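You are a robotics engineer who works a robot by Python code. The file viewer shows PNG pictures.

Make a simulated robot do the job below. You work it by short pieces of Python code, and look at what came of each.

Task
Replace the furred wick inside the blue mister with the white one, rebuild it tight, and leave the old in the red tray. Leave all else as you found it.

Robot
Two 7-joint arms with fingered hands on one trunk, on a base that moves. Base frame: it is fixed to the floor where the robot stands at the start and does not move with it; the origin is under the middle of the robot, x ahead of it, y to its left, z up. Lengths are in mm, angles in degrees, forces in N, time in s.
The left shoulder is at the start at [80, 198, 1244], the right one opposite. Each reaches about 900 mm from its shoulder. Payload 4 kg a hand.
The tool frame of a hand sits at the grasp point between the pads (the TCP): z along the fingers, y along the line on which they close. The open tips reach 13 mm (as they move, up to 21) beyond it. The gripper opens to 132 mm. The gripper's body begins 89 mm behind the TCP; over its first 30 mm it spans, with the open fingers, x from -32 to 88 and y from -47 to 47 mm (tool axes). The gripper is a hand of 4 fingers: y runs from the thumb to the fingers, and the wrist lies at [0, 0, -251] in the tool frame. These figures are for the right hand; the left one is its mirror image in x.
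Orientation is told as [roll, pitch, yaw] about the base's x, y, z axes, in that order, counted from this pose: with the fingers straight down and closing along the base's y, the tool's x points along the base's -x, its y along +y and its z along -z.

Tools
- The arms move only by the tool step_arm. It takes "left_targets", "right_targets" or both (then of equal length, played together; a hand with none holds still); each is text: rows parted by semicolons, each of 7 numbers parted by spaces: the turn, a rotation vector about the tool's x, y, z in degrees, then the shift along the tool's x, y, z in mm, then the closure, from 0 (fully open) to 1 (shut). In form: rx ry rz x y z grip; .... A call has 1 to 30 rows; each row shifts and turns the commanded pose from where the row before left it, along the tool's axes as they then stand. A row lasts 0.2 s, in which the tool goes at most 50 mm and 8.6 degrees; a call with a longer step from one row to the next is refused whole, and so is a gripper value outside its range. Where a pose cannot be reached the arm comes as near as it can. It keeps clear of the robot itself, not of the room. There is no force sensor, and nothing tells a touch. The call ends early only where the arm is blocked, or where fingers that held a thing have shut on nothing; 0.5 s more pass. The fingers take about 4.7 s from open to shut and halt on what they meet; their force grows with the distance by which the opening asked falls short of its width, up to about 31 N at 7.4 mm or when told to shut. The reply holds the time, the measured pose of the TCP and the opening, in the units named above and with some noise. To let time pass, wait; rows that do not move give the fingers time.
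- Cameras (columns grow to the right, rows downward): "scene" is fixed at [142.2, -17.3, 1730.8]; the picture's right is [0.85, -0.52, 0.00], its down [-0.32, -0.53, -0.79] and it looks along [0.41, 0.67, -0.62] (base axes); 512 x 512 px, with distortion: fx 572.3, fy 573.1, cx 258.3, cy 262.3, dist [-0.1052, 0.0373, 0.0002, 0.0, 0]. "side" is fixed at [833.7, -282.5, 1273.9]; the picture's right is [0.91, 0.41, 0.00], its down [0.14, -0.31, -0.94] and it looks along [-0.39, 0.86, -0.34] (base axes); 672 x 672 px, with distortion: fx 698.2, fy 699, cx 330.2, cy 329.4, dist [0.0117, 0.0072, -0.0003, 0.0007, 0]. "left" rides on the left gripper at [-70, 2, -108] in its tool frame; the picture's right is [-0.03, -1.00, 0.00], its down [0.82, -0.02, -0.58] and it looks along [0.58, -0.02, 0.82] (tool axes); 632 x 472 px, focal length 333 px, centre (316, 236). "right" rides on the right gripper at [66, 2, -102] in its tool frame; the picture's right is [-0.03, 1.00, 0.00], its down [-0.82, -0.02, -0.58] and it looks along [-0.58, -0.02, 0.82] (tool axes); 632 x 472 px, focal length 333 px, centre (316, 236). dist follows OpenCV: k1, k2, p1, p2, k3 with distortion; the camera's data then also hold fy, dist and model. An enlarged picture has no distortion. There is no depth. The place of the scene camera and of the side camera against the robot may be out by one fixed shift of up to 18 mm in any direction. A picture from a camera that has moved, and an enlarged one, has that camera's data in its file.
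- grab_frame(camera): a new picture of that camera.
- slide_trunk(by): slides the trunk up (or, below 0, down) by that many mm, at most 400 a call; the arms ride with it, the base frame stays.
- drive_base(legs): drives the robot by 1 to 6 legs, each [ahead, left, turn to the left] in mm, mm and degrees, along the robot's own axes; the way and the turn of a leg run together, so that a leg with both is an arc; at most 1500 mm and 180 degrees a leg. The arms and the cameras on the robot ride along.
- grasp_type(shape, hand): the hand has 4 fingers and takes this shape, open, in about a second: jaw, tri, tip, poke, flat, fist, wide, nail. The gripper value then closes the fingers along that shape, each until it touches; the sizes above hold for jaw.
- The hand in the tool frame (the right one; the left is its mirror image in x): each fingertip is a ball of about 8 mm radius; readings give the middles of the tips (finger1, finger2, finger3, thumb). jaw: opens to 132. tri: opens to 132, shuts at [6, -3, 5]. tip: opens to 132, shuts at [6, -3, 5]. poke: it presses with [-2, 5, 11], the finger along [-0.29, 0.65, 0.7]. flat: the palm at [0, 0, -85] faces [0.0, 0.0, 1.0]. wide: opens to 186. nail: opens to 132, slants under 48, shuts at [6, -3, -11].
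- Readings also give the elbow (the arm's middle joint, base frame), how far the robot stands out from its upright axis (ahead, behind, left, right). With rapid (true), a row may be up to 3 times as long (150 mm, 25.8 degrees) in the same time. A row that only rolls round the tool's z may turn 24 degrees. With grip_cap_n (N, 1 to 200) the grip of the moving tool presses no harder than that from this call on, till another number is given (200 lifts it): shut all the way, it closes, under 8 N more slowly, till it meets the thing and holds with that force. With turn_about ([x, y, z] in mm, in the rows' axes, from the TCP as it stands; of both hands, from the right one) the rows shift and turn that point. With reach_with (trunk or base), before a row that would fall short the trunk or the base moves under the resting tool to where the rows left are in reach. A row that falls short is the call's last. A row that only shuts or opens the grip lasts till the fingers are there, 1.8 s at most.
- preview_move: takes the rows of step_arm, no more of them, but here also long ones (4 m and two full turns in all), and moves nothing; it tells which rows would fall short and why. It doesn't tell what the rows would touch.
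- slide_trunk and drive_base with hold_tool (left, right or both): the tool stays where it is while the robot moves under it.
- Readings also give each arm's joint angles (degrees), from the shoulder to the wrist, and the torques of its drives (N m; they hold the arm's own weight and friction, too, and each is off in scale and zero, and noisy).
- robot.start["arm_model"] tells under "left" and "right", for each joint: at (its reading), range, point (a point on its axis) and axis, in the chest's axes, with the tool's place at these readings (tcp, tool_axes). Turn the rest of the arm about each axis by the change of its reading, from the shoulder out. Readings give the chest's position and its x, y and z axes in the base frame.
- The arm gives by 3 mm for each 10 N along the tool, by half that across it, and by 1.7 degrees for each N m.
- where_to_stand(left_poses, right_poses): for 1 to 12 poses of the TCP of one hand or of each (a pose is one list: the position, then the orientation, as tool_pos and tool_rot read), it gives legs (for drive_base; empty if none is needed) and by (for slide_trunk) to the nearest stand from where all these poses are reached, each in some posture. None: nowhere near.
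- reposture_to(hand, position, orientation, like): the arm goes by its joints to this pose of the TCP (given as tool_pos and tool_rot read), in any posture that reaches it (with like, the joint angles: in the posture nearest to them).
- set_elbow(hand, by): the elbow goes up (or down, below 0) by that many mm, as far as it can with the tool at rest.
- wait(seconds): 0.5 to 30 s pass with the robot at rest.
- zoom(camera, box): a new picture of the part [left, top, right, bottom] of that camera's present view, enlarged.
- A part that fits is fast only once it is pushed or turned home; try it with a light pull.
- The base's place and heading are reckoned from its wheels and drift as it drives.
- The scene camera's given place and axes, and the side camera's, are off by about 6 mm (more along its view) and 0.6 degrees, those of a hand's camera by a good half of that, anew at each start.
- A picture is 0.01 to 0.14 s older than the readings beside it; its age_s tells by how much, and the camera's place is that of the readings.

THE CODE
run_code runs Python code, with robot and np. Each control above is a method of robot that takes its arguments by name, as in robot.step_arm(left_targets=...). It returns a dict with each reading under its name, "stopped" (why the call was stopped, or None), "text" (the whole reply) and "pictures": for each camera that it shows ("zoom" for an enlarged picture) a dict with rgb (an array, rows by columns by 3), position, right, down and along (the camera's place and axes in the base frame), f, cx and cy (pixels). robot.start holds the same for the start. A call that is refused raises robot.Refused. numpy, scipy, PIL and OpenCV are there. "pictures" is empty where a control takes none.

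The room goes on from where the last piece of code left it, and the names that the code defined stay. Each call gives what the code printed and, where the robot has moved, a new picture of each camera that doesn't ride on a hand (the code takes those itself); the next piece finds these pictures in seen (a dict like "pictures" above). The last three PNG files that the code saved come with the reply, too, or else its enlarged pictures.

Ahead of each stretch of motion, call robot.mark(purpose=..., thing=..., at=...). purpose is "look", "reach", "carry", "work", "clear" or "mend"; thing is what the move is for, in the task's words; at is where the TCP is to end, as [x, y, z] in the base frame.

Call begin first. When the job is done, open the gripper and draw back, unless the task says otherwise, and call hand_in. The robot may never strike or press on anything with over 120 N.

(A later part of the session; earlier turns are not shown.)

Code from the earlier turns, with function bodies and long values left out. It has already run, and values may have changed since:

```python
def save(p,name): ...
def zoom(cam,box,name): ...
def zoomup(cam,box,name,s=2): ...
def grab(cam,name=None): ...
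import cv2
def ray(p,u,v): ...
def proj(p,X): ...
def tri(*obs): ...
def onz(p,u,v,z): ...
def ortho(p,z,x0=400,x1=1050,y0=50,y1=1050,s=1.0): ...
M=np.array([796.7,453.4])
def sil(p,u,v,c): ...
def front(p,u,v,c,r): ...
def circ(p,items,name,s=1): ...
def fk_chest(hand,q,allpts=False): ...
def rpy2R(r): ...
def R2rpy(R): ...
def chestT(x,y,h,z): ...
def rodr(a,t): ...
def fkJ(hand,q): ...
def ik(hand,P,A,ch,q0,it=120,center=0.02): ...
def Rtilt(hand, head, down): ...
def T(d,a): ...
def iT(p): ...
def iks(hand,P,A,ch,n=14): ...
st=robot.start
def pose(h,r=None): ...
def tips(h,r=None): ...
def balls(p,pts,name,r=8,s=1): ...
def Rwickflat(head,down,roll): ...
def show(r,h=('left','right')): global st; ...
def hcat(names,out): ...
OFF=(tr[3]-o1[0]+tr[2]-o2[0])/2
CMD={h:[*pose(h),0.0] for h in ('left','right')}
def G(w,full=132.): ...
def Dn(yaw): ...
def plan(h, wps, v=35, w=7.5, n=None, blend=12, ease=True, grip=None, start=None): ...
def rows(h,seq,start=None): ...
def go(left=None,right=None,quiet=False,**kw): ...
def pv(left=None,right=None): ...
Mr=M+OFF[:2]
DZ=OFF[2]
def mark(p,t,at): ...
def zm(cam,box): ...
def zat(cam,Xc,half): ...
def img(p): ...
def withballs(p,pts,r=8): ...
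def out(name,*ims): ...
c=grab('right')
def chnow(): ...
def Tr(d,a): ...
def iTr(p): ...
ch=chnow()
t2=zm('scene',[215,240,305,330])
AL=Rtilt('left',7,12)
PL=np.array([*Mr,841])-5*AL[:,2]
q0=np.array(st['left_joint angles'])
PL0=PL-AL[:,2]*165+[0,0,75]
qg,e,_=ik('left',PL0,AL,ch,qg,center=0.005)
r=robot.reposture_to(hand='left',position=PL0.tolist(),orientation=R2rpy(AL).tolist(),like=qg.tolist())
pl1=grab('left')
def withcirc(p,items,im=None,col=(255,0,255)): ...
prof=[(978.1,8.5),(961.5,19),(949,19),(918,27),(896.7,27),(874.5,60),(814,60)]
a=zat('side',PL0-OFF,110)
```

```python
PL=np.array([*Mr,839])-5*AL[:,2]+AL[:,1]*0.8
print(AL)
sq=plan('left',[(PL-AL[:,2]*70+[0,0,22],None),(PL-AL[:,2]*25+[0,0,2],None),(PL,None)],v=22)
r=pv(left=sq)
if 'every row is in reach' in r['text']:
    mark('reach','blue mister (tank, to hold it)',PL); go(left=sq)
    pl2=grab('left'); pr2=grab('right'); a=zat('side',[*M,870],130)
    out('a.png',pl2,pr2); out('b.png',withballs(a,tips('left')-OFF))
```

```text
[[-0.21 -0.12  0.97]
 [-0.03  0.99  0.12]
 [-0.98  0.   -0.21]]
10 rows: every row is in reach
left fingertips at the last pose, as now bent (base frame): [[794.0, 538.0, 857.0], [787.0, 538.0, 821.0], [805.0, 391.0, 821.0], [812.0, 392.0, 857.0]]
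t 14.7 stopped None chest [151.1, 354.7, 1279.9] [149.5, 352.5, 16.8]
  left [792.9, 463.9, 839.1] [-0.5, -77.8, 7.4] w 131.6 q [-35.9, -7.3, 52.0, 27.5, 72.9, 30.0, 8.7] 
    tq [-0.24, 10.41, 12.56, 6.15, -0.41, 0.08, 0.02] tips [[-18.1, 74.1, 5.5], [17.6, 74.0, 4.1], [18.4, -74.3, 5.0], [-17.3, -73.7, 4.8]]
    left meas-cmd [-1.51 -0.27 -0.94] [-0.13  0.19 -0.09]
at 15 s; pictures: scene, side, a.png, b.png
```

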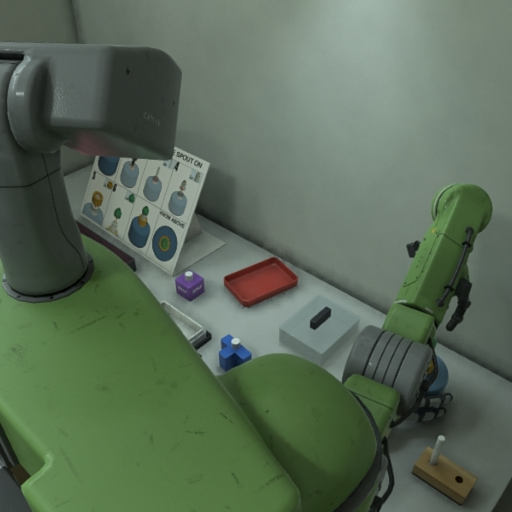

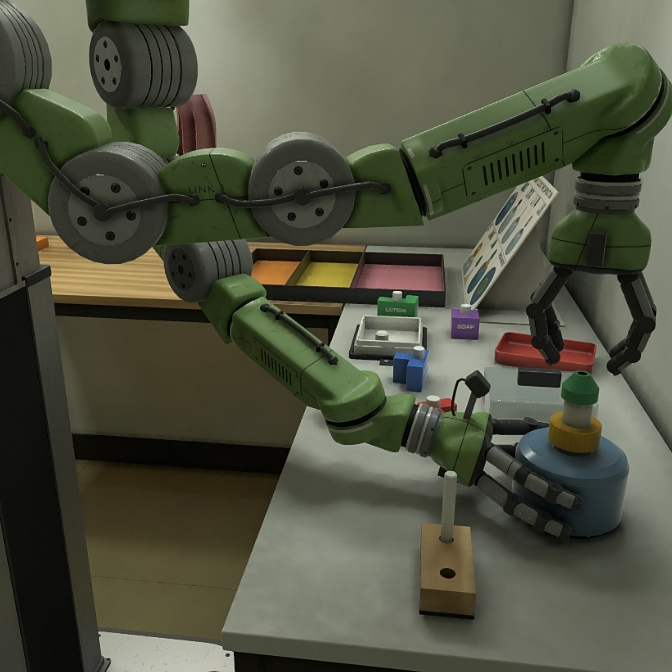

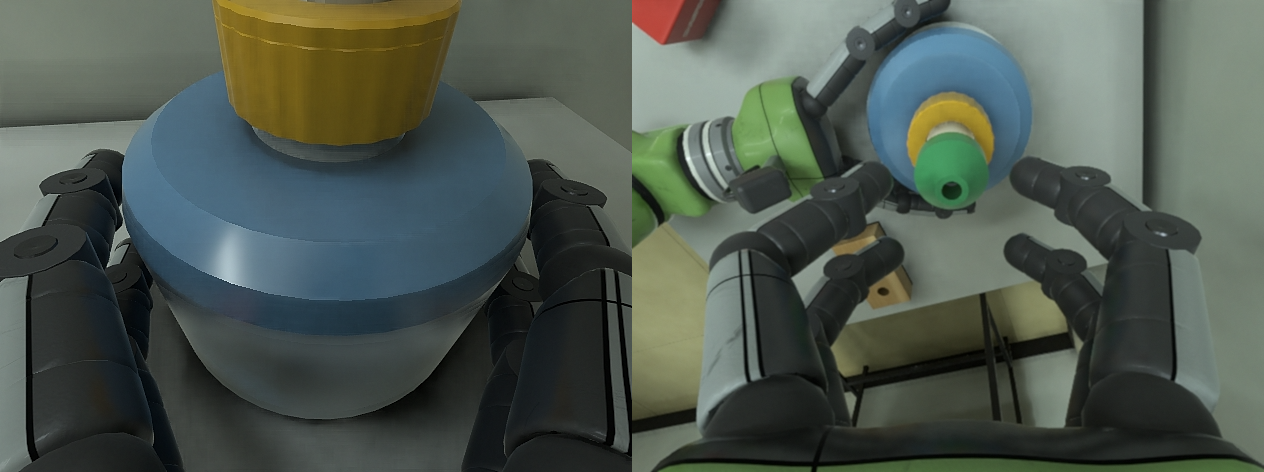

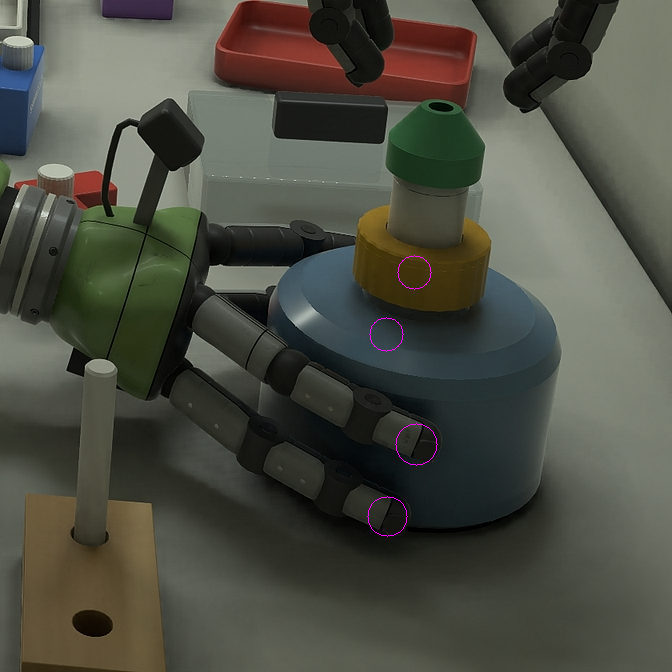

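```python
sq=plan('right',[([*Mr,953],None)],v=12,grip=G(40))
hl=[(CMD['left'][0],CMD['left'][1],1.0)]*len(sq)
mark('reach','green spout of the blue mister',sq[-1][0]); go(left=hl,right=sq)
def look(X=None,half=70,items=None,cams=('side','right'),h='right',name='a.png'):
    X=pose(h)[0]-OFF if X is None else np.array(X,float); ims=[];ps={}
    for c in cams:
        if c in('side','scene'):
            p=zat(c,X,half if c=='side' else max(43,half*0.6)); im=withballs(p,tips(h)-OFF)
            if items: im=withcirc(p,items,im,(0,255,255))
        else: p=grab(c); im=img(p)
        p['st']=dict(st); ps[c]=p; ims.append(im)
    out(name,*ims); return ps
L=look(items=[(M,z,r_) for z,r_ in prof])
```

```text
t 16.8 stopped None chest [151.4, 353.6, 1283.7] [149.5, 352.5, 16.7]
  left [792.6, 463.6, 839.3] [-0.2, -77.9, 7.3] w 112.1 q [-35.8, -6.9, 52.2, 25.9, 70.8, 30.0, 11.0] 
    tq [0.18, 11.2, 12.33, 6.36, -0.49, 0.41, 0.11] tips [[-18.3, 63.3, 5.7], [18.5, 62.4, 6.2], [18.6, -64.4, 5.8], [-18.5, -64.3, 5.9]]
  right [797.8, 462.4, 951.6] [0.0, -0.1, -90.0] w 40.9 q [-11.4, 40.9, 32.3, 35.4, 126.6, 139.0, 155.0] 
    tq [-0.53, 21.84, 9.15, 8.46, -0.14, -0.07, -0.23] tips [[18.0, 27.9, 4.6], [-18.2, 27.9, 5.1], [-18.1, -28.3, 4.8], [18.1, -28.3, 4.5]]
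    left meas-cmd [-1.81 -0.57 -0.74] [-0.05  0.09  0.1 ]
    right meas-cmd [-1.56 -1.57 -1.4 ] [-0.1 -0.  -0. ]
at 17 s; pictures: scene, side, a.png
```

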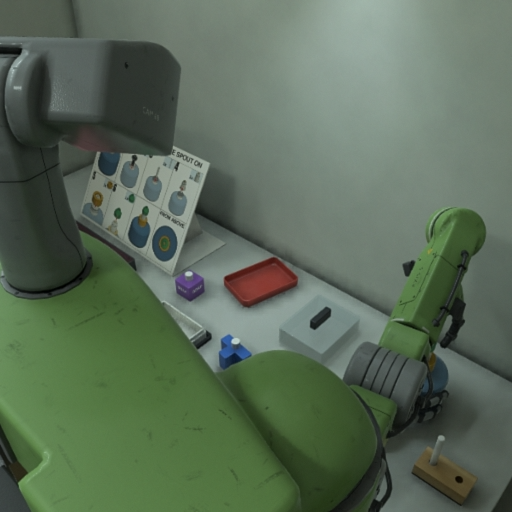

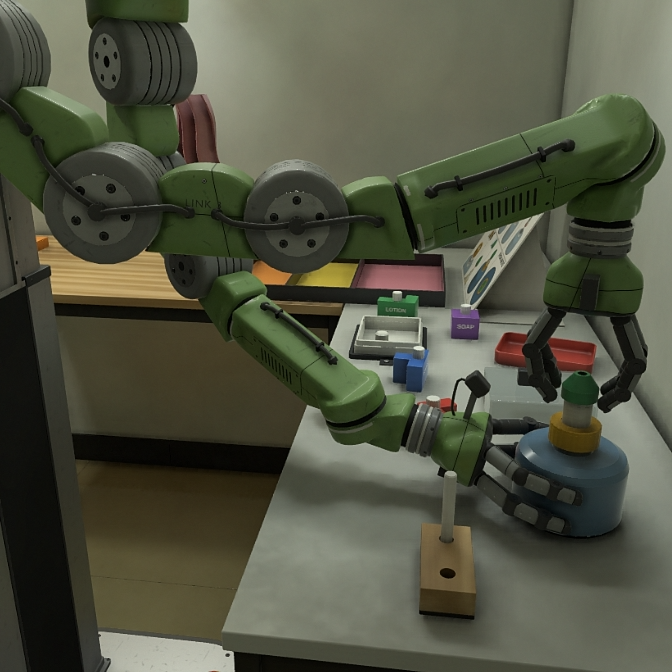

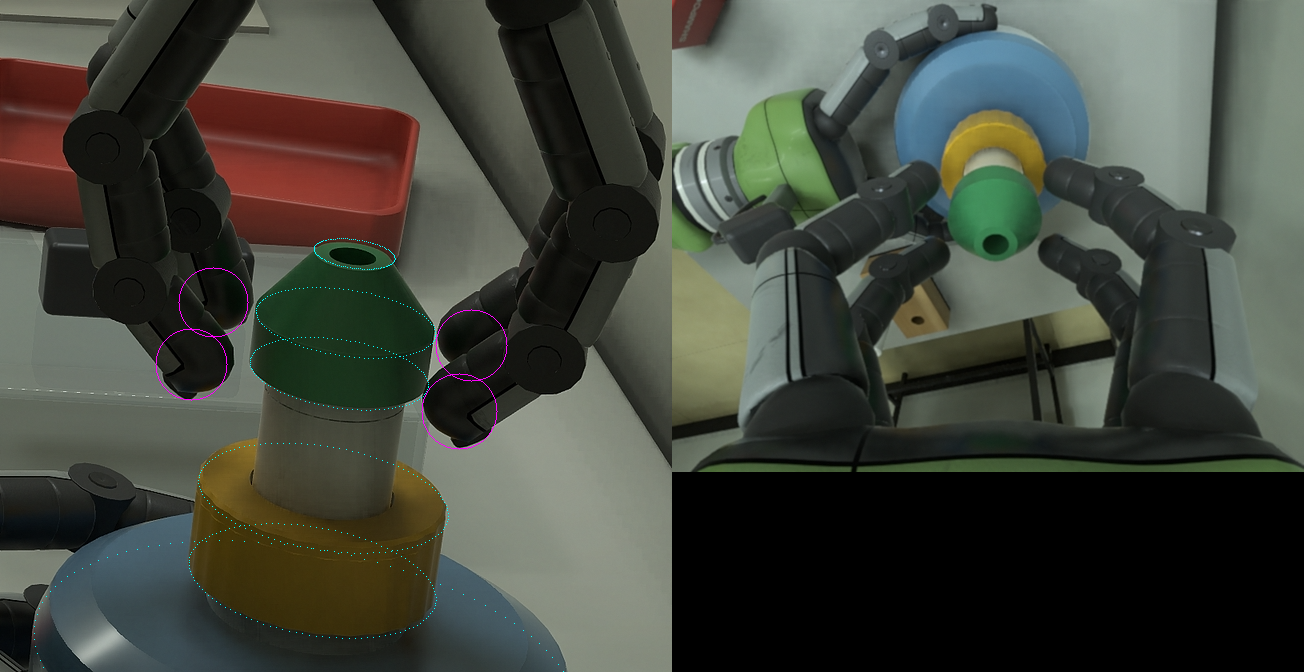

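```python
L_sp0=L
def mv(h,d=(0,0,0),A=None,g=None,n=1):
    P,A0,g0=CMD[h]; return plan(h,[(P+np.array(d,float),A)],n=n,grip=g,ease=False)
def hold(h,g,n=1,seq=None):
    P,A,_=seq[-1] if seq else CMD[h]; return [(P,A,g)]*n
sq=mv('right',(1.3,1.2,0.3),g=G(33)); sq+=hold('right',1.0,1,sq)
go(right=sq,grip_cap_n=25)
L=look(items=[(M,z,r_) for z,r_ in prof])
```

```text
t 18.8 stopped None chest [151.5, 353.6, 1283.7] [149.5, 352.5, 16.7]
  right [799.0, 462.7, 952.4] [0.0, -0.2, -90.0] w 16.2 q [-11.5, 41.4, 31.7, 35.3, 126.9, 138.6, 155.3] 
    tq [-0.31, 22.57, 9.57, 8.92, -0.15, -0.12, -0.26] tips [[17.6, 15.2, 3.7], [-18.8, 14.3, 3.8], [-18.9, -14.3, 4.0], [20.4, -13.9, 5.0]]
    right meas-cmd [-1.66 -2.47 -0.9 ] [-0.2 -0.  -0. ]
at 19 s; pictures: scene, side, a.png
```

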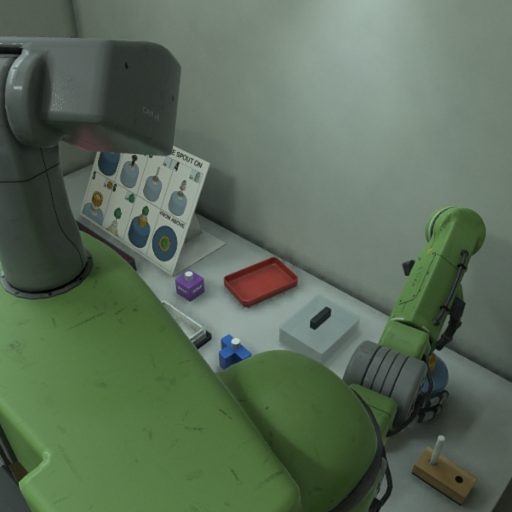

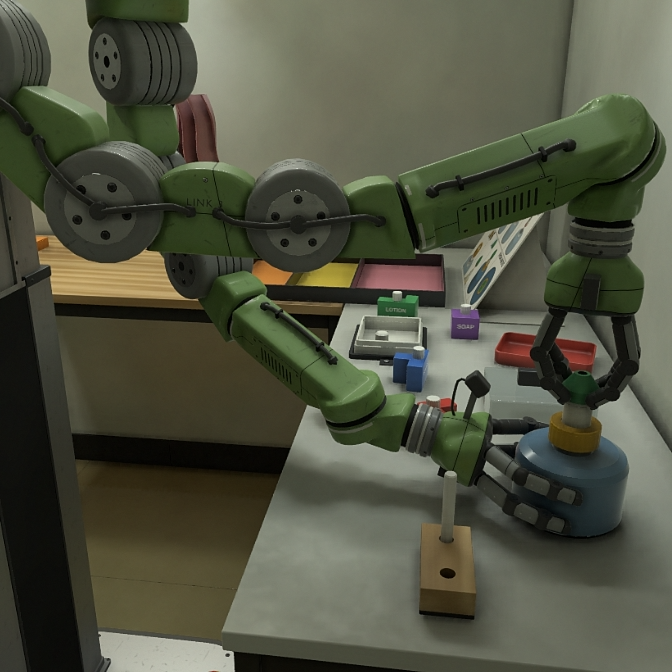

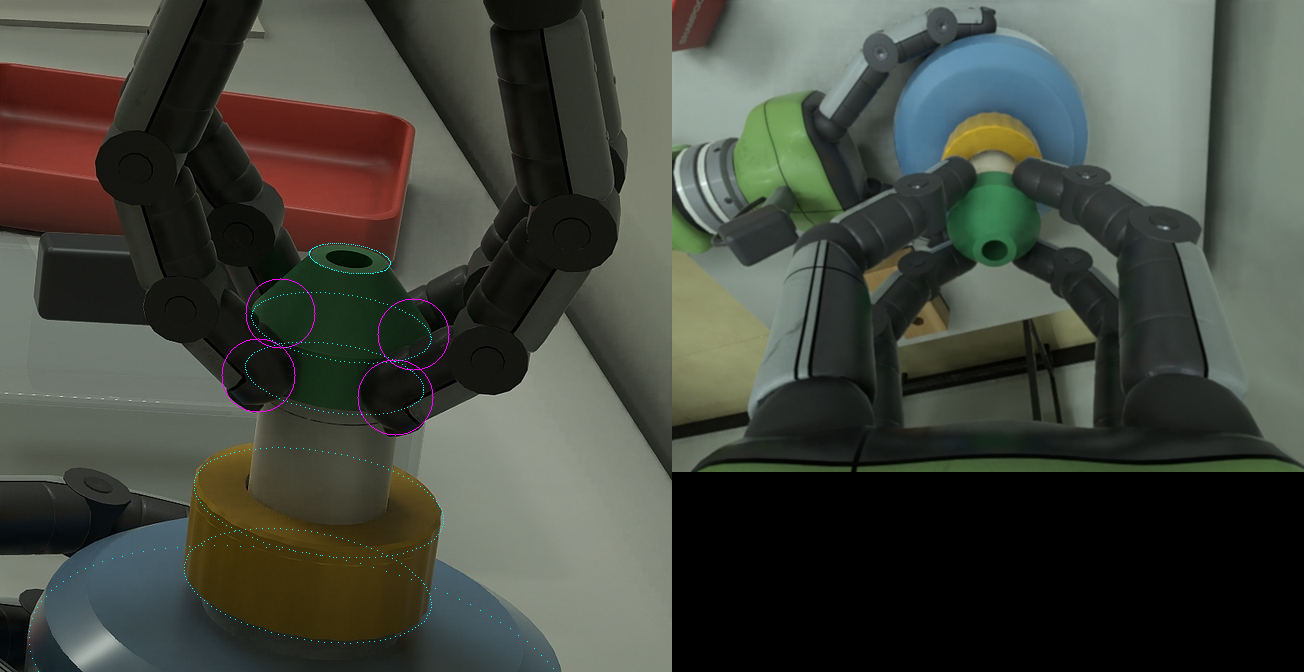

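```python
L_sp1=L; SP_CMD=[x.copy() if hasattr(x,'copy') else x for x in CMD['right']]; SP_MEAS=pose('right')
def vert(h,dzs,g=None):
    P,A,g0=CMD[h]; return [(P+[0,0,dz],A,g0 if g is None else g) for dz in dzs]
sq=vert('right',[2,4,6,8,11,14,18,23,28])
mark('work','green spout (pull off)',sq[-1][0]); go(right=sq)
L=look(X=[*M,960],items=[(M,z,r_) for z,r_ in prof[3:]])
```

```text
t 21.0 stopped None chest [151.4, 353.5, 1283.7] [149.5, 352.5, 16.7]
  right [798.2, 463.5, 979.3] [0.0, -0.1, -90.0] w 13.3 q [-11.6, 42.3, 35.4, 33.0, 123.4, 143.2, 151.8] 
    tq [0.3, 23.09, 9.32, 7.88, -0.08, -0.15, -0.22] tips [[17.9, 14.1, 4.0], [-18.8, 14.3, 3.8], [-17.9, -15.1, 4.8], [21.5, -9.3, 2.6]]
    right meas-cmd [-2.46 -1.67 -2.  ] [-0.1 -0.  -0. ]
at 21 s; pictures: scene, side, a.png
```

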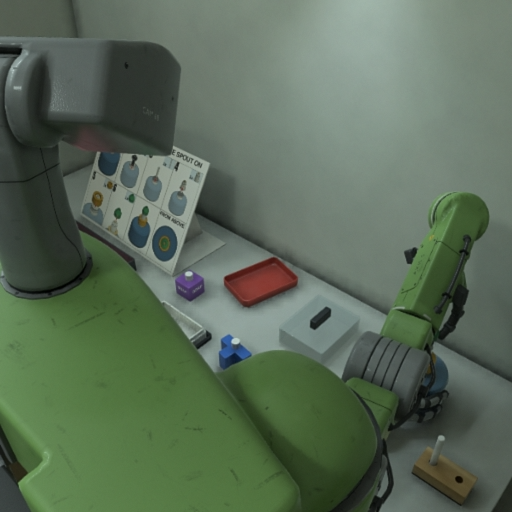

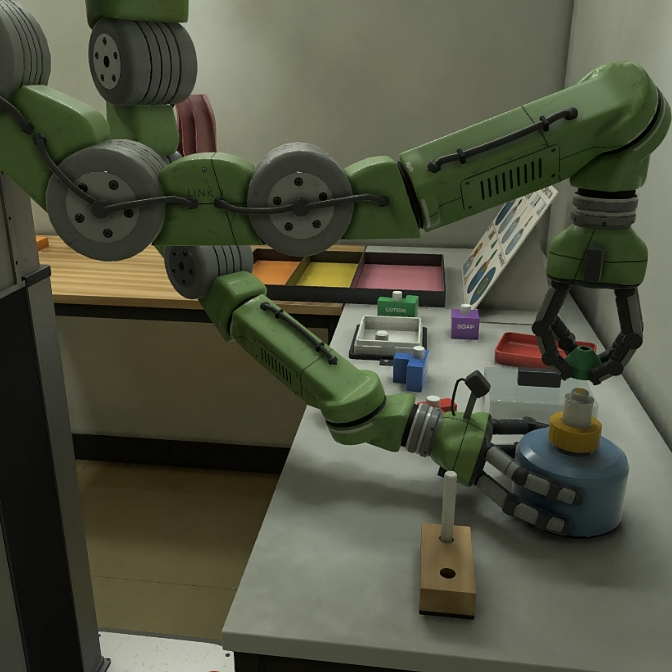

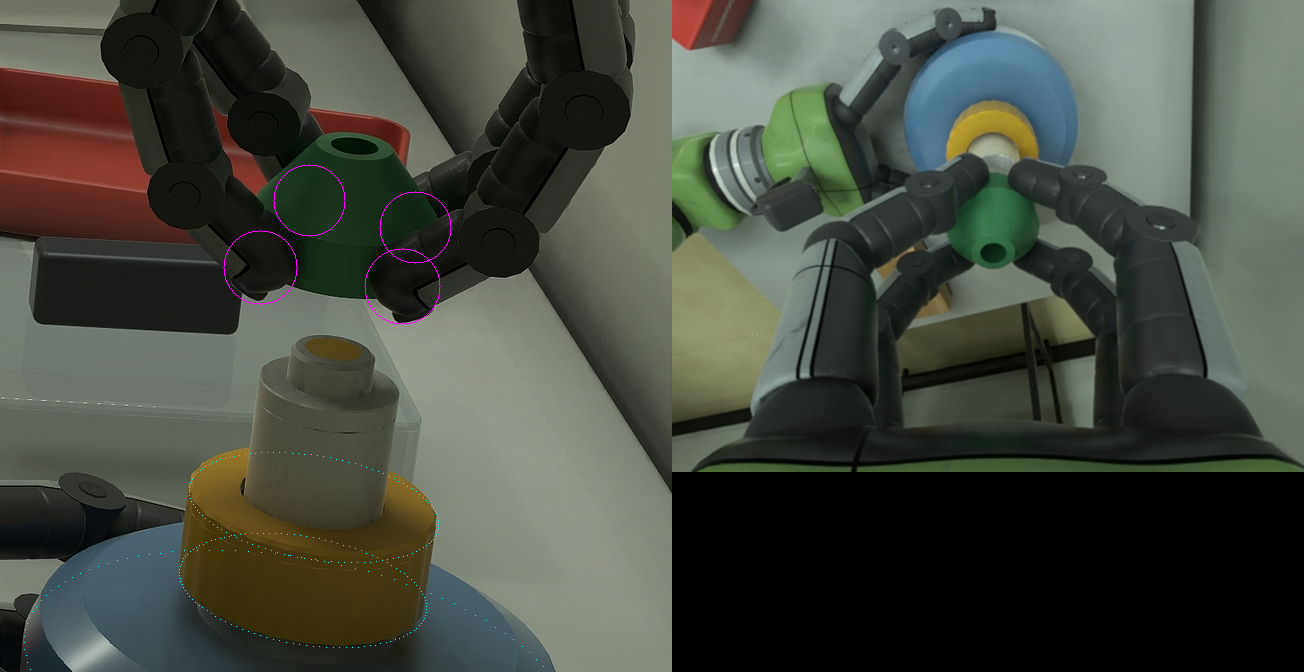

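```python
p=L['side']; L_sp2=L
print('spout top',sil(p,355,146,M),'nipple top',sil(p,334,348,M),sil(p,289,368,M),sil(p,374,377,M),'shoulder',front(p,321,409,M,15),front(p,329,397,M,9))
SP=np.array([838.,338.])
sq=plan('right',[([*(Mr+[6,-25]),986],None),([*(SP+[-3,10]),950],None),([*SP,870],None),([*SP,822],None)],v=28)
r=pv(right=sq)
if 'every row is in reach' in r['text']:
    mark('carry','green spout',[*SP,815]); go(right=sq,grip_cap_n=10)
    L=look(items=[(SP-OFF[:2]-1.8,811,19)],cams=('side','right','scene'))
```

```text
spout top (-1.0, 1005.8) nipple top (0.2, 957.4) (-8.7, 950.9) (9.3, 951.8) shoulder 948.8 949.3
11 rows: every row is in reach
right fingertips at the last pose, as now bent (base frame): [[851.0, 355.0, 817.0], [852.0, 319.0, 817.0], [822.0, 319.0, 816.0], [828.0, 358.0, 818.0]]
t 23.6 stopped None chest [151.6, 353.3, 1283.7] [149.5, 352.5, 16.7]
  right [836.8, 336.0, 821.6] [-0.1, -0.1, -90.1] w 14.1 q [1.5, 39.6, 15.5, 39.3, 141.4, 115.6, 156.8] 
    tq [0.09, 21.29, 8.91, 9.15, -0.13, -0.04, -0.26] tips [[17.9, 14.1, 4.0], [-17.7, 14.3, 4.7], [-18.3, -16.6, 4.8], [21.5, -10.1, 4.2]]
    right meas-cmd [-1.2 -2.  -0.4] [-0.1  0.1 -0.1]
at 24 s; pictures: scene, side, a.png
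```

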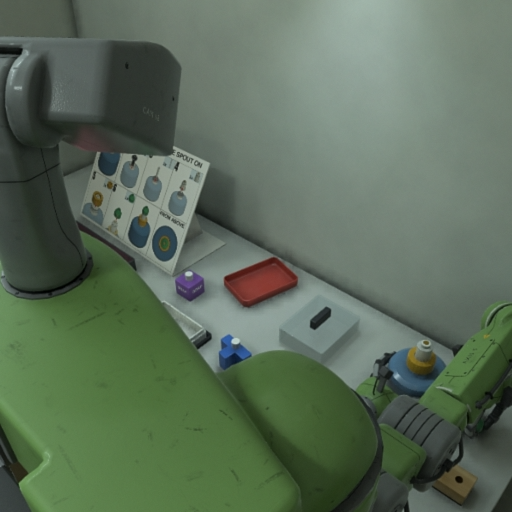

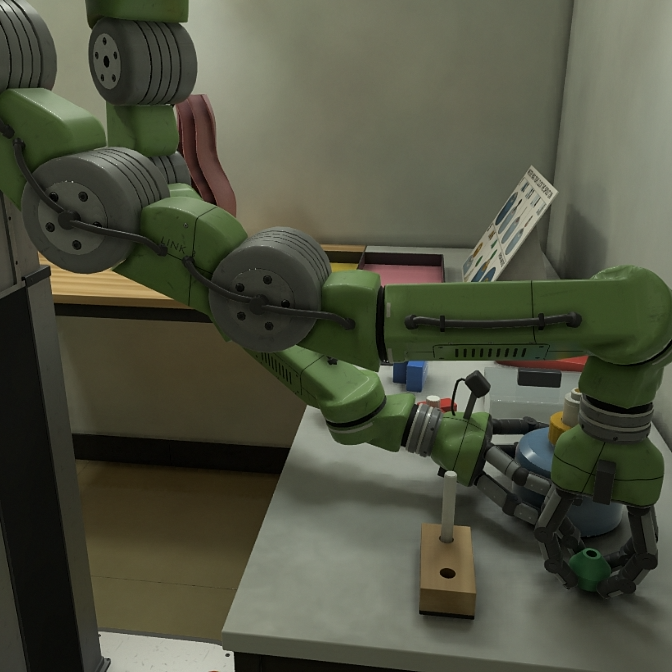

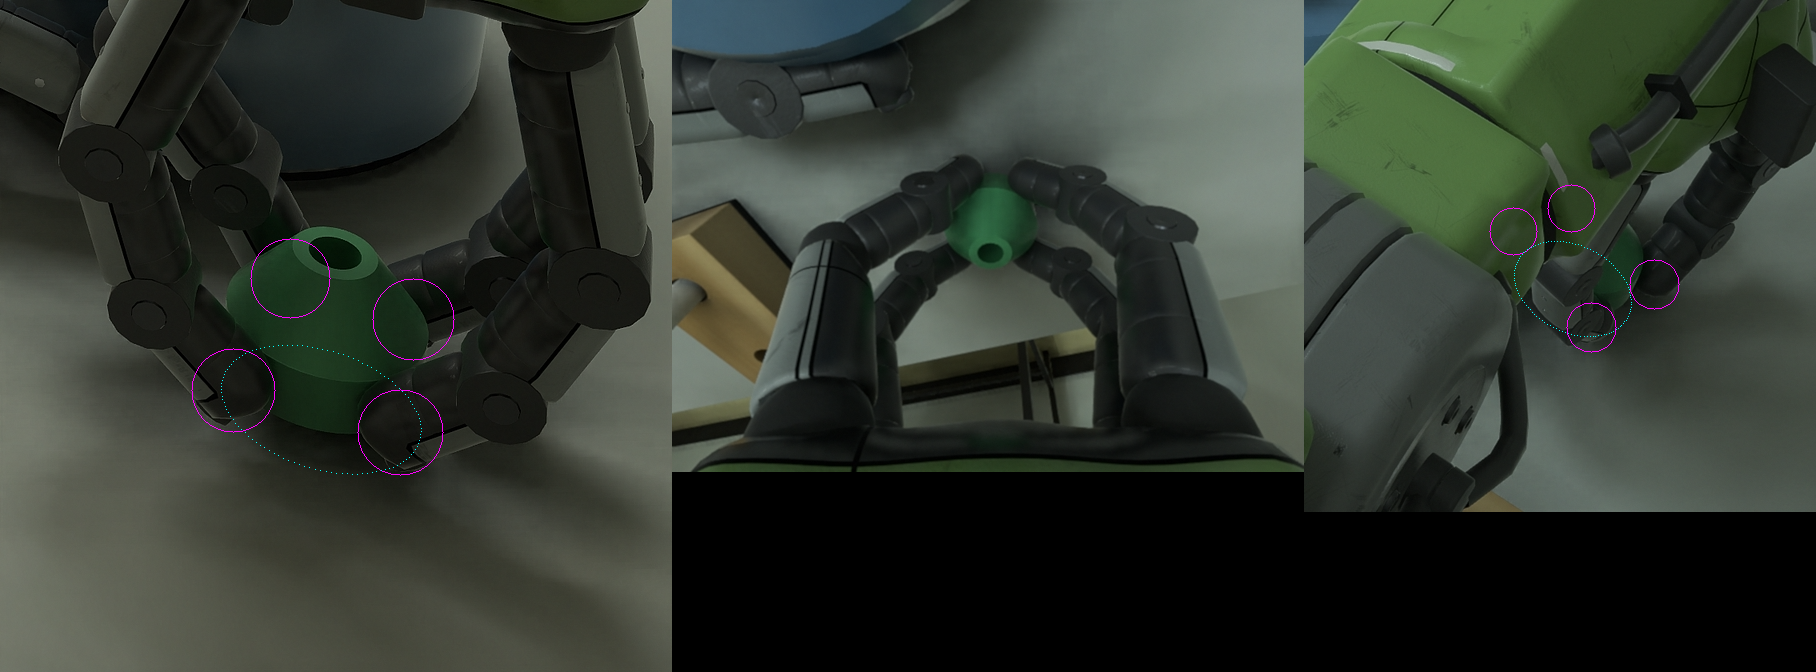

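```python
m_sc=zat('scene',[*M,925],43)
sq=vert('right',[-2.5,-4.2]); sq+=hold('right',G(36),1,sq)
go(right=sq); SP_PARK=CMD['right'][0].copy(); SP_PARK_MEAS=pose('right')[0]
L_sp3=look(items=[(SP-OFF[:2]-1.8,811,19),(SP-OFF[:2]-1.8,840,8.5)],cams=('side','right'))
out('b.png',withcirc(m_sc,[(M,z,r_) for z,r_ in prof[3:]+[(957.4,6),(949,15)]]))
```

```text
t 24.9 stopped None chest [151.5, 353.3, 1283.7] [149.5, 352.5, 16.7]
  right [837.1, 338.1, 816.5] [0.0, -0.1, -90.0] w 36.9 q [1.5, 39.8, 14.7, 39.2, 142.0, 114.4, 157.5] 
    tq [-0.24, 21.56, 9.09, 8.29, -0.14, -0.18, -0.26] tips [[19.0, 25.8, 4.6], [-17.9, 25.3, 5.7], [-18.0, -25.9, 5.0], [17.8, -27.3, 4.5]]
    right meas-cmd [-0.9  0.1 -1.3] [-0.1 -0.  -0. ]
at 25 s; pictures: scene, side, a.png, b.png
```

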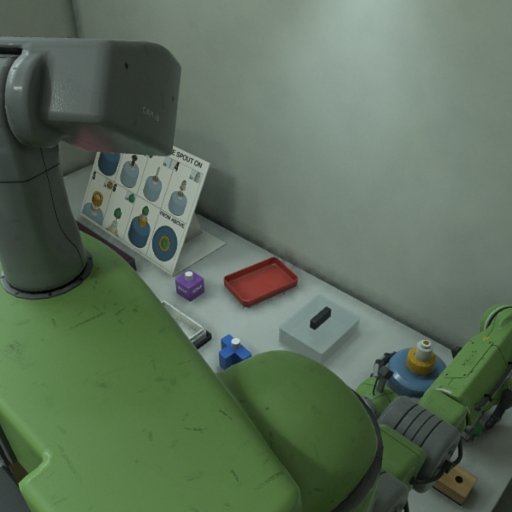

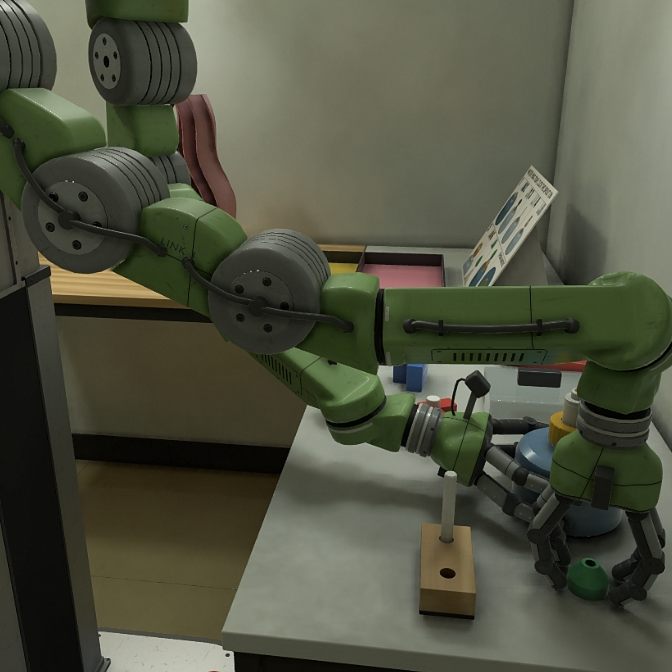

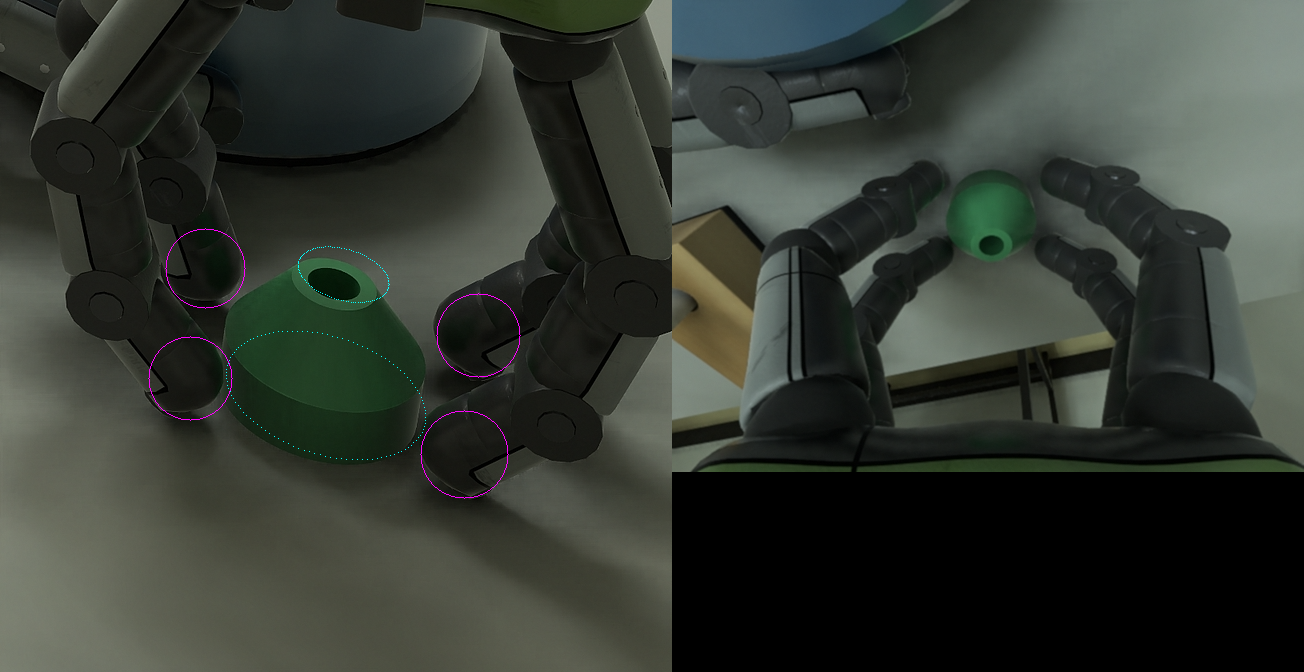

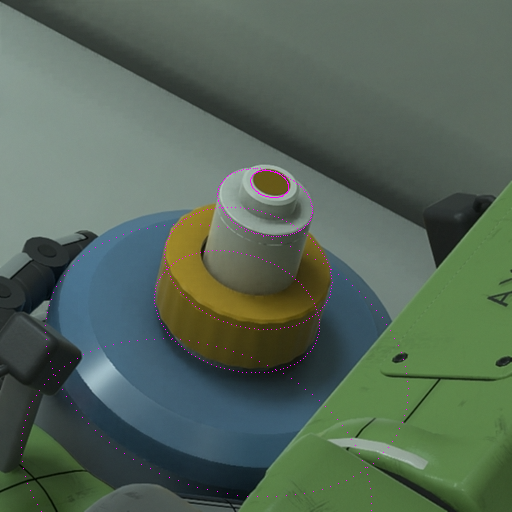

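```python
MC=np.array([800.6,464.6])
sq=plan('right',[([*SP,875],None),([*(SP+[-6,18]),960],None),([*(MC+[4,-12]),985],Dn(-95)),([*MC,960],None),([*MC,907],None)],v=30,grip=G(58))
sq[0]=(sq[0][0],sq[0][1],G(40))
print([tuple(s[0].round()) for s in sq])
r=pv(right=sq)
if 'every row is in reach' in r['text']:
    mark('reach','yellow ring',sq[-1][0]); go(right=sq)
    L=look(X=[*M,920],half=90,items=[(M,z,r_) for z,r_ in prof[3:5]],cams=('side','right','left'))
```

```text
[(np.float64(838.0), np.float64(338.0), np.float64(833.0)), (np.float64(838.0), np.float64(338.0), np.float64(863.0)), (np.float64(837.0), np.float64(342.0), np.float64(892.0)), (np.float64(835.0), np.float64(348.0), np.float64(921.0)), (np.float64(832.0), np.float64(355.0), np.float64(949.0)), (np.float64(827.0), np.float64(375.0), np.float64(965.0)), (np.float64(819.0), np.float64(403.0), np.float64(972.0)), (np.float64(811.0), np.float64(431.0), np.float64(979.0)), (np.float64(804.0), np.float64(454.0), np.float64(977.0)), (np.float64(801.0), np.float64(464.0), np.float64(952.0)), (np.float64(801.0), np.float64(465.0), np.float64(922.0)), (np.float64(801.0), np.float64(465.0), np.float64(907.0))]
12 rows: every row is in reach
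right fingertips at the last pose, as now bent (base frame): [[827.0, 479.0, 901.0], [824.0, 443.0, 901.0], [772.0, 448.0, 901.0], [775.0, 483.0, 901.0]]
t 27.7 stopped None chest [150.8, 355.4, 1288.7] [149.5, 352.5, 16.8]
  right [797.8, 463.6, 906.5] [0.0, 0.0, -95.2] w 57.4 q [-11.5, 41.9, 21.4, 40.8, 132.4, 130.8, 165.9] 
    tq [-0.04, 22.0, 9.54, 8.65, -0.08, -0.19, -0.22] tips [[18.6, 37.0, 5.5], [-18.2, 36.5, 5.0], [-19.1, -35.9, 5.3], [17.9, -36.9, 4.8]]
    right meas-cmd [-2.8 -1.  -0.5] [ 0.   0.  -0.2]
at 28 s; pictures: scene, side, a.png
```

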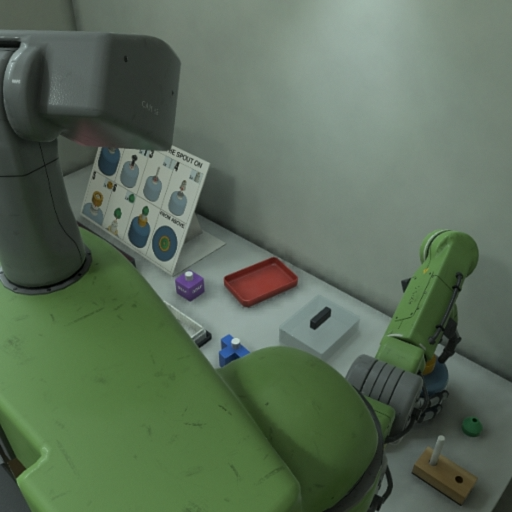

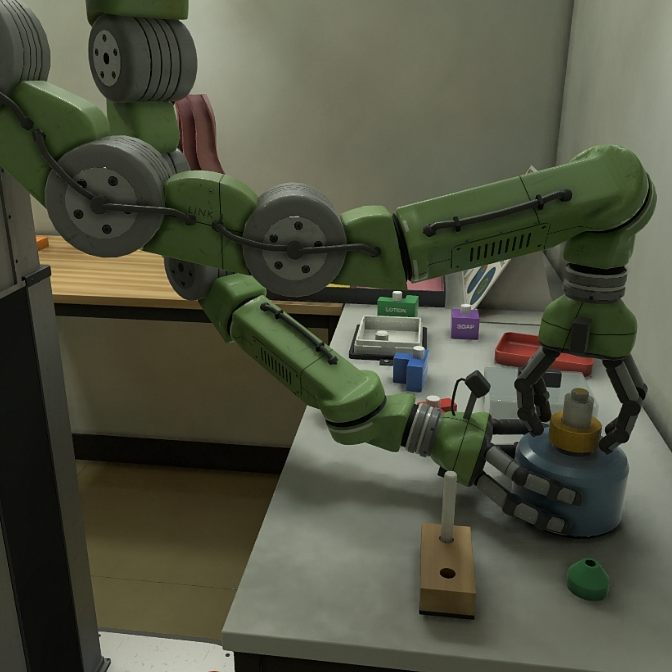

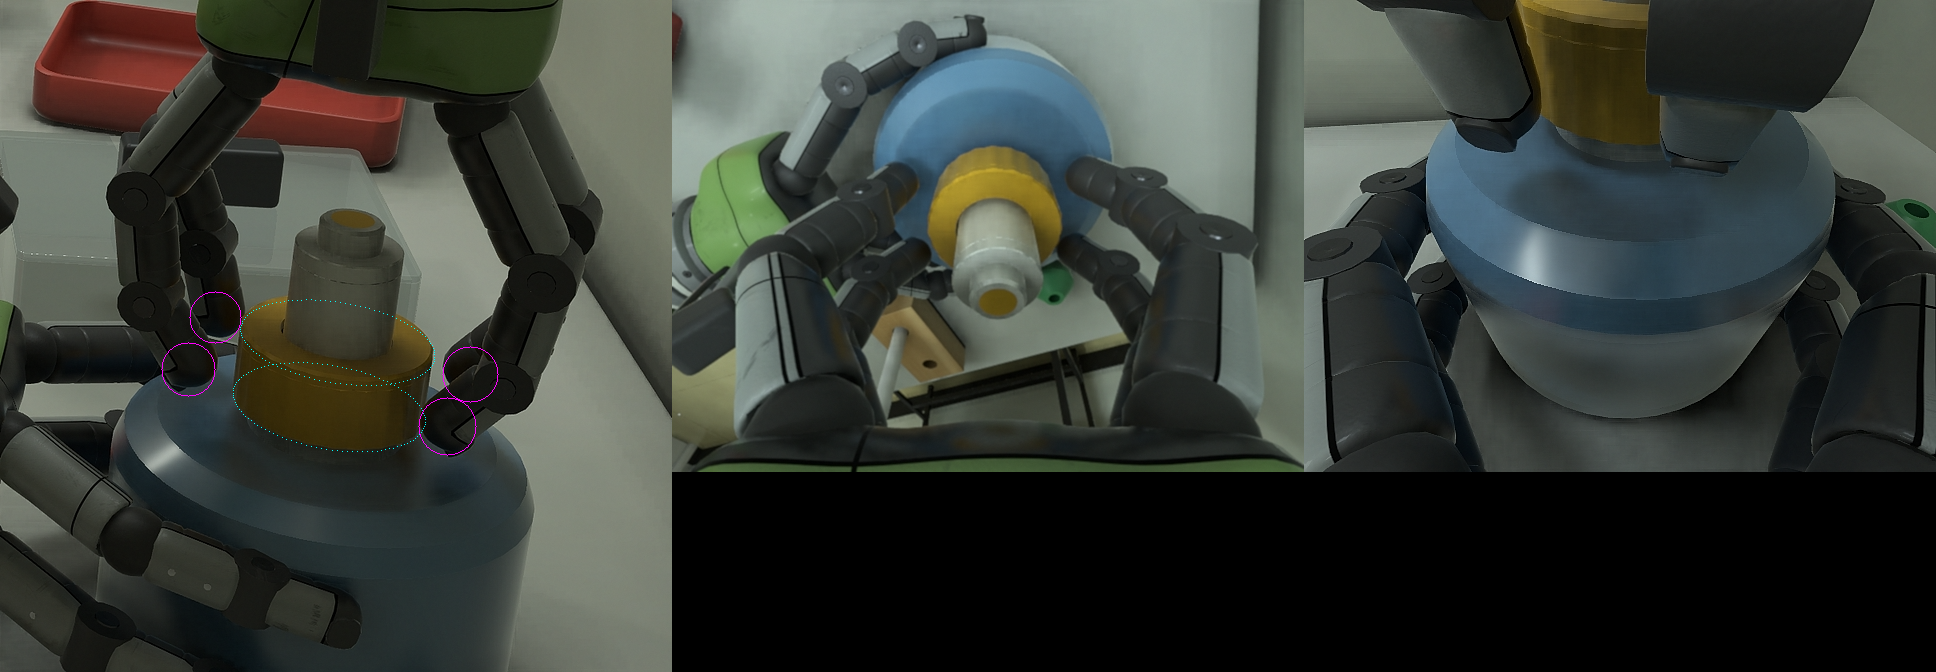

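```python
sq=mv('right',(0.6,0,0),g=G(52)); sq+=hold('right',1.0,1,sq)
mark('work','yellow ring (unscrew)',sq[-1][0]); go(right=sq,grip_cap_n=200)
RING0=look(X=[*M,915],half=60,items=[(M,z,r_) for z,r_ in prof[3:5]],cams=('side','right','left'),name='a.png')
RC=CMD['right'][0].copy(); YAW=-95
def turn(steps,pitch,g=None):
    global YAW
    P,A,g0=CMD['right']; o=[];c=0
    for s in steps:
        c+=s; o.append((P+[0,0,pitch*c/360],Dn(YAW+c),g0 if g is None else g))
    YAW+=c; return o
go(right=turn([3,5,8,12,16,18,18,10],3))
RING1=look(X=[*M,915],half=60,items=[(M,z,r_) for z,r_ in prof[3:5]],cams=('side','right','left'),name='b.png')
```

```text
t 29.4 stopped None chest [150.8, 355.4, 1288.6] [149.5, 352.5, 16.7]
  right [799.3, 462.8, 903.9] [0.1, 0.2, -94.9] w 38.7 q [-11.5, 41.9, 21.2, 40.8, 132.6, 130.5, 165.8] 
    tq [0.12, 24.24, 10.33, 9.81, -0.27, -0.52, -0.14] tips [[17.7, 24.8, 4.6], [-18.0, 25.1, 3.7], [-18.2, -24.0, 3.8], [18.6, -24.9, 3.2]]
    right meas-cmd [-1.9 -1.8 -3.1] [ 0.19 -0.12  0.1 ]
t 31.8 stopped None chest [150.9, 355.4, 1288.7] [149.5, 352.5, 16.7]
  right [800.1, 463.8, 905.2] [0.1, 0.0, -5.0] w 38.3 q [-11.4, 39.8, 30.5, 30.6, 135.8, 125.7, 78.8] 
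    tq [0.28, 24.31, 10.46, 9.29, -0.43, -0.4, -0.21] tips [[18.5, 26.1, 4.6], [-18.0, 25.1, 3.7], [-18.2, -24.0, 3.8], [18.6, -24.9, 3.2]]
    right meas-cmd [-1.1  -0.8  -2.55] [ 0.1  -0.01 -0.  ]
at 32 s; pictures: scene, side, a.png, b.png
```

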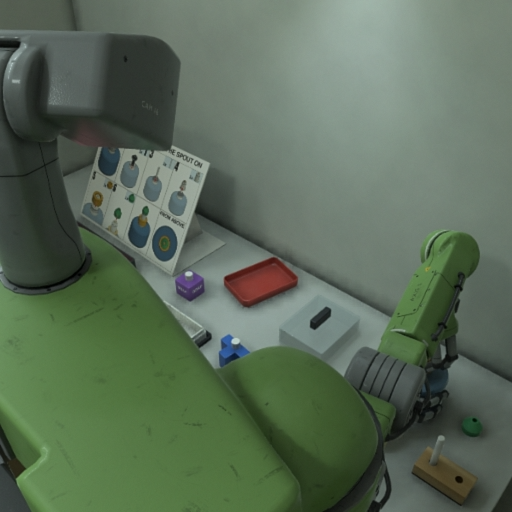

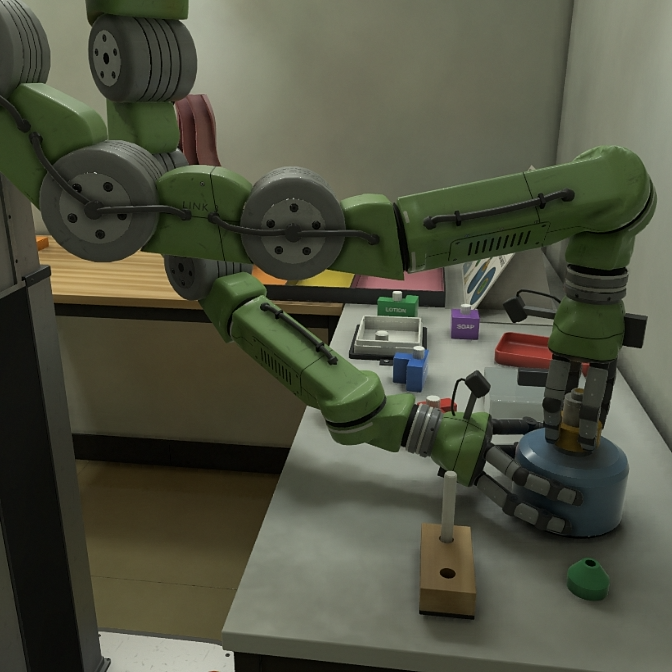

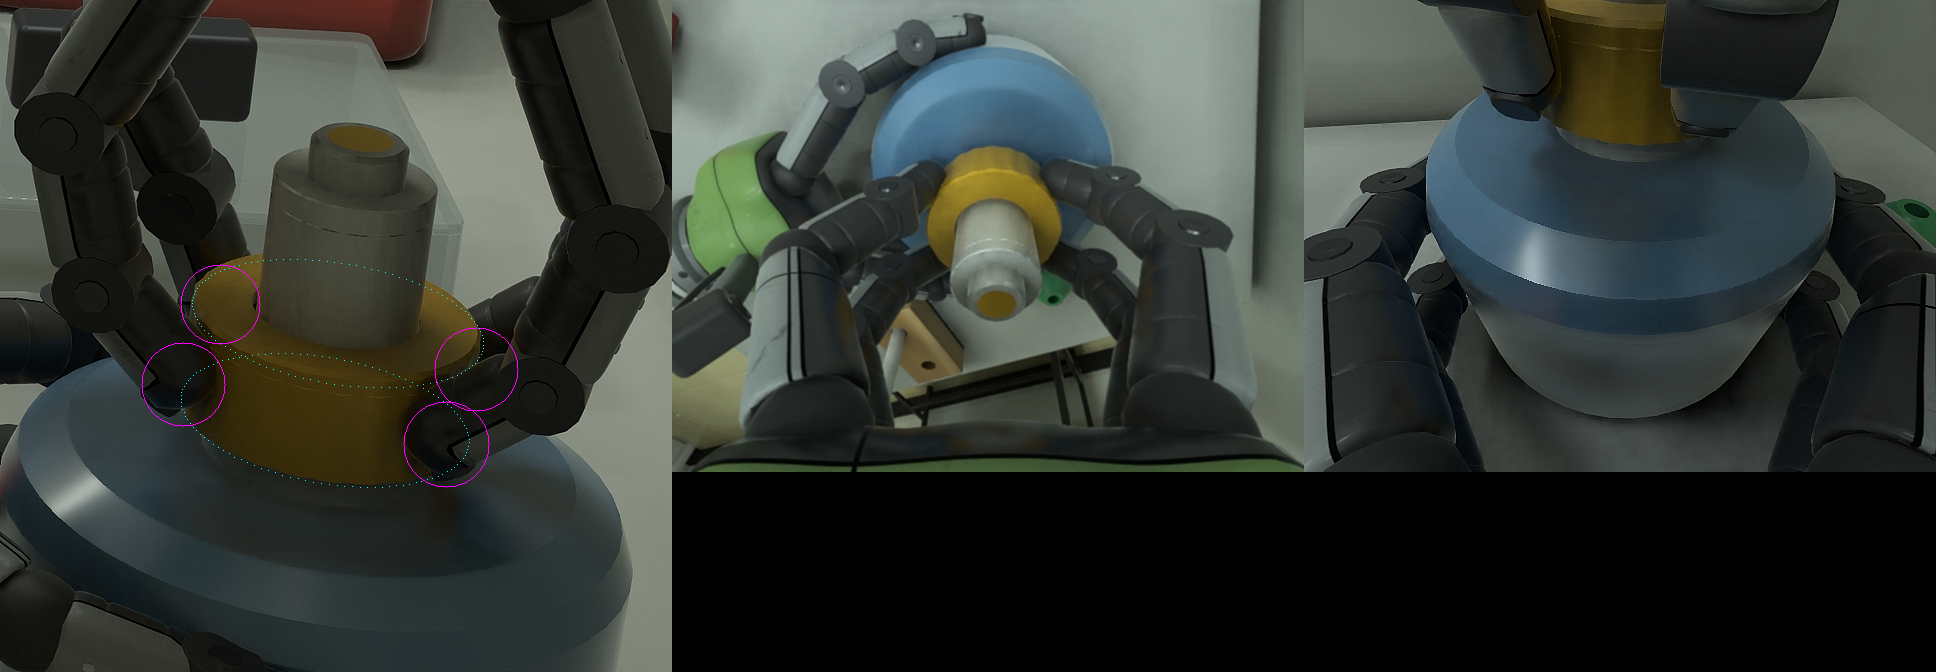

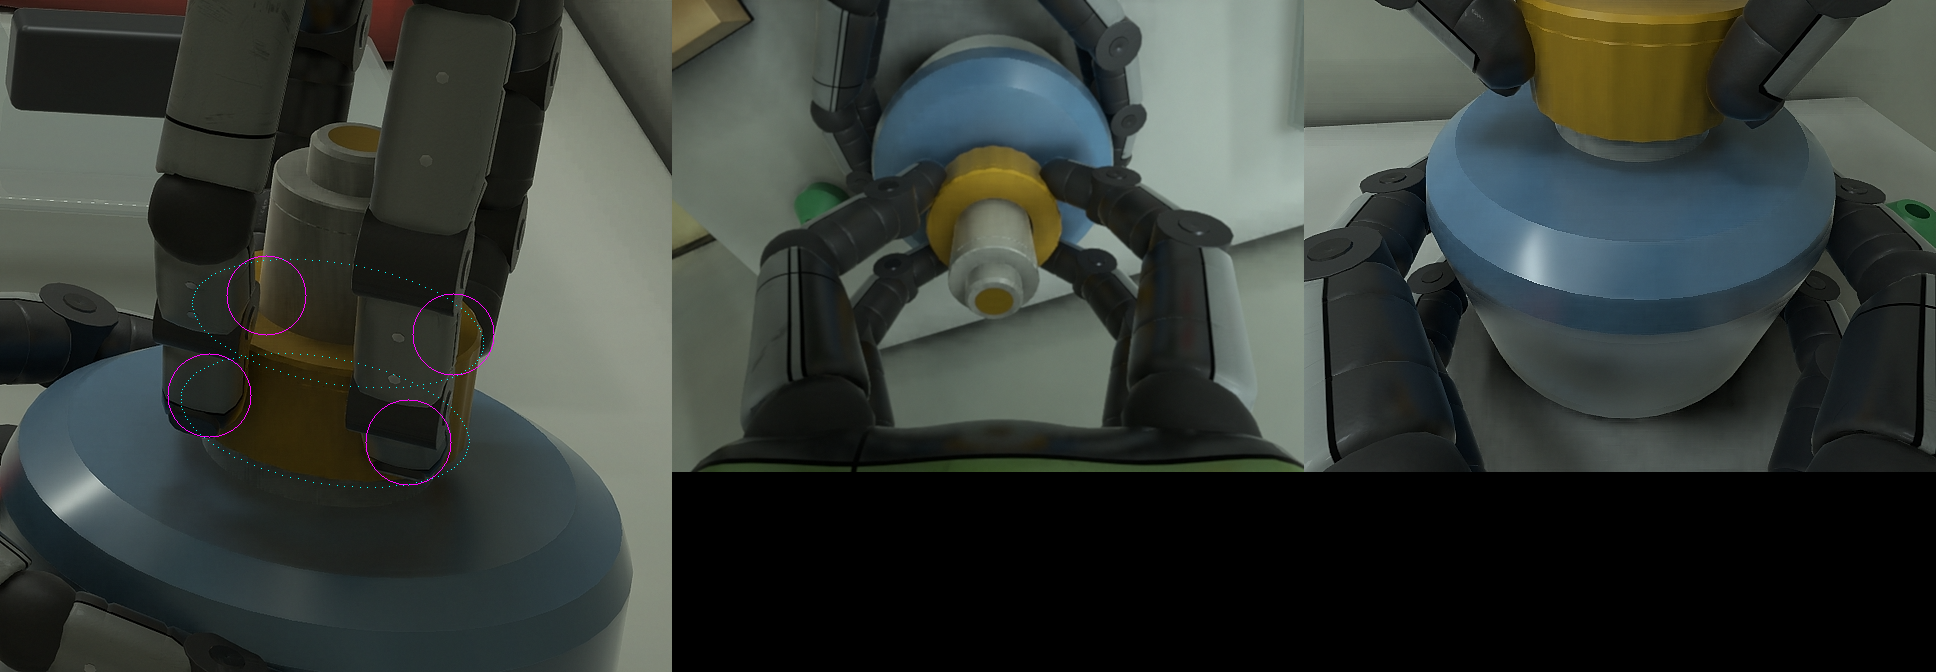

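```python
sq=turn([12]+[22]*10+[10],3)
r=pv(right=sq)
go(right=sq)
RING2=look(X=[*M,915],half=60,items=[(M,z,r_) for z,r_ in prof[3:5]],cams=('side','right','left'),name='b.png')
```

```text
12 rows: every row is in reach
right fingertips at the last pose, as now bent (base frame): [[831.0, 464.0, 905.0], [811.0, 435.0, 905.0], [769.0, 462.0, 905.0], [789.0, 493.0, 905.0]]
t 34.7 stopped None chest [151.4, 353.6, 1280.1] [149.5, 352.5, 16.8]
  right [798.7, 464.5, 908.4] [-0.2, -0.2, -122.6] w 38.4 q [-11.4, 39.3, 43.3, 13.5, 140.0, 118.5, -159.3] 
    tq [1.36, 26.13, 11.59, 10.92, -0.58, -1.21, -0.24] tips [[18.0, 24.9, 3.5], [-18.0, 25.1, 3.7], [-18.2, -24.0, 3.8], [18.6, -24.9, 3.2]]
    right meas-cmd [-2.5  -0.1  -1.37] [-0.06  0.28  0.4 ]
at 35 s; pictures: scene, side, b.png
```

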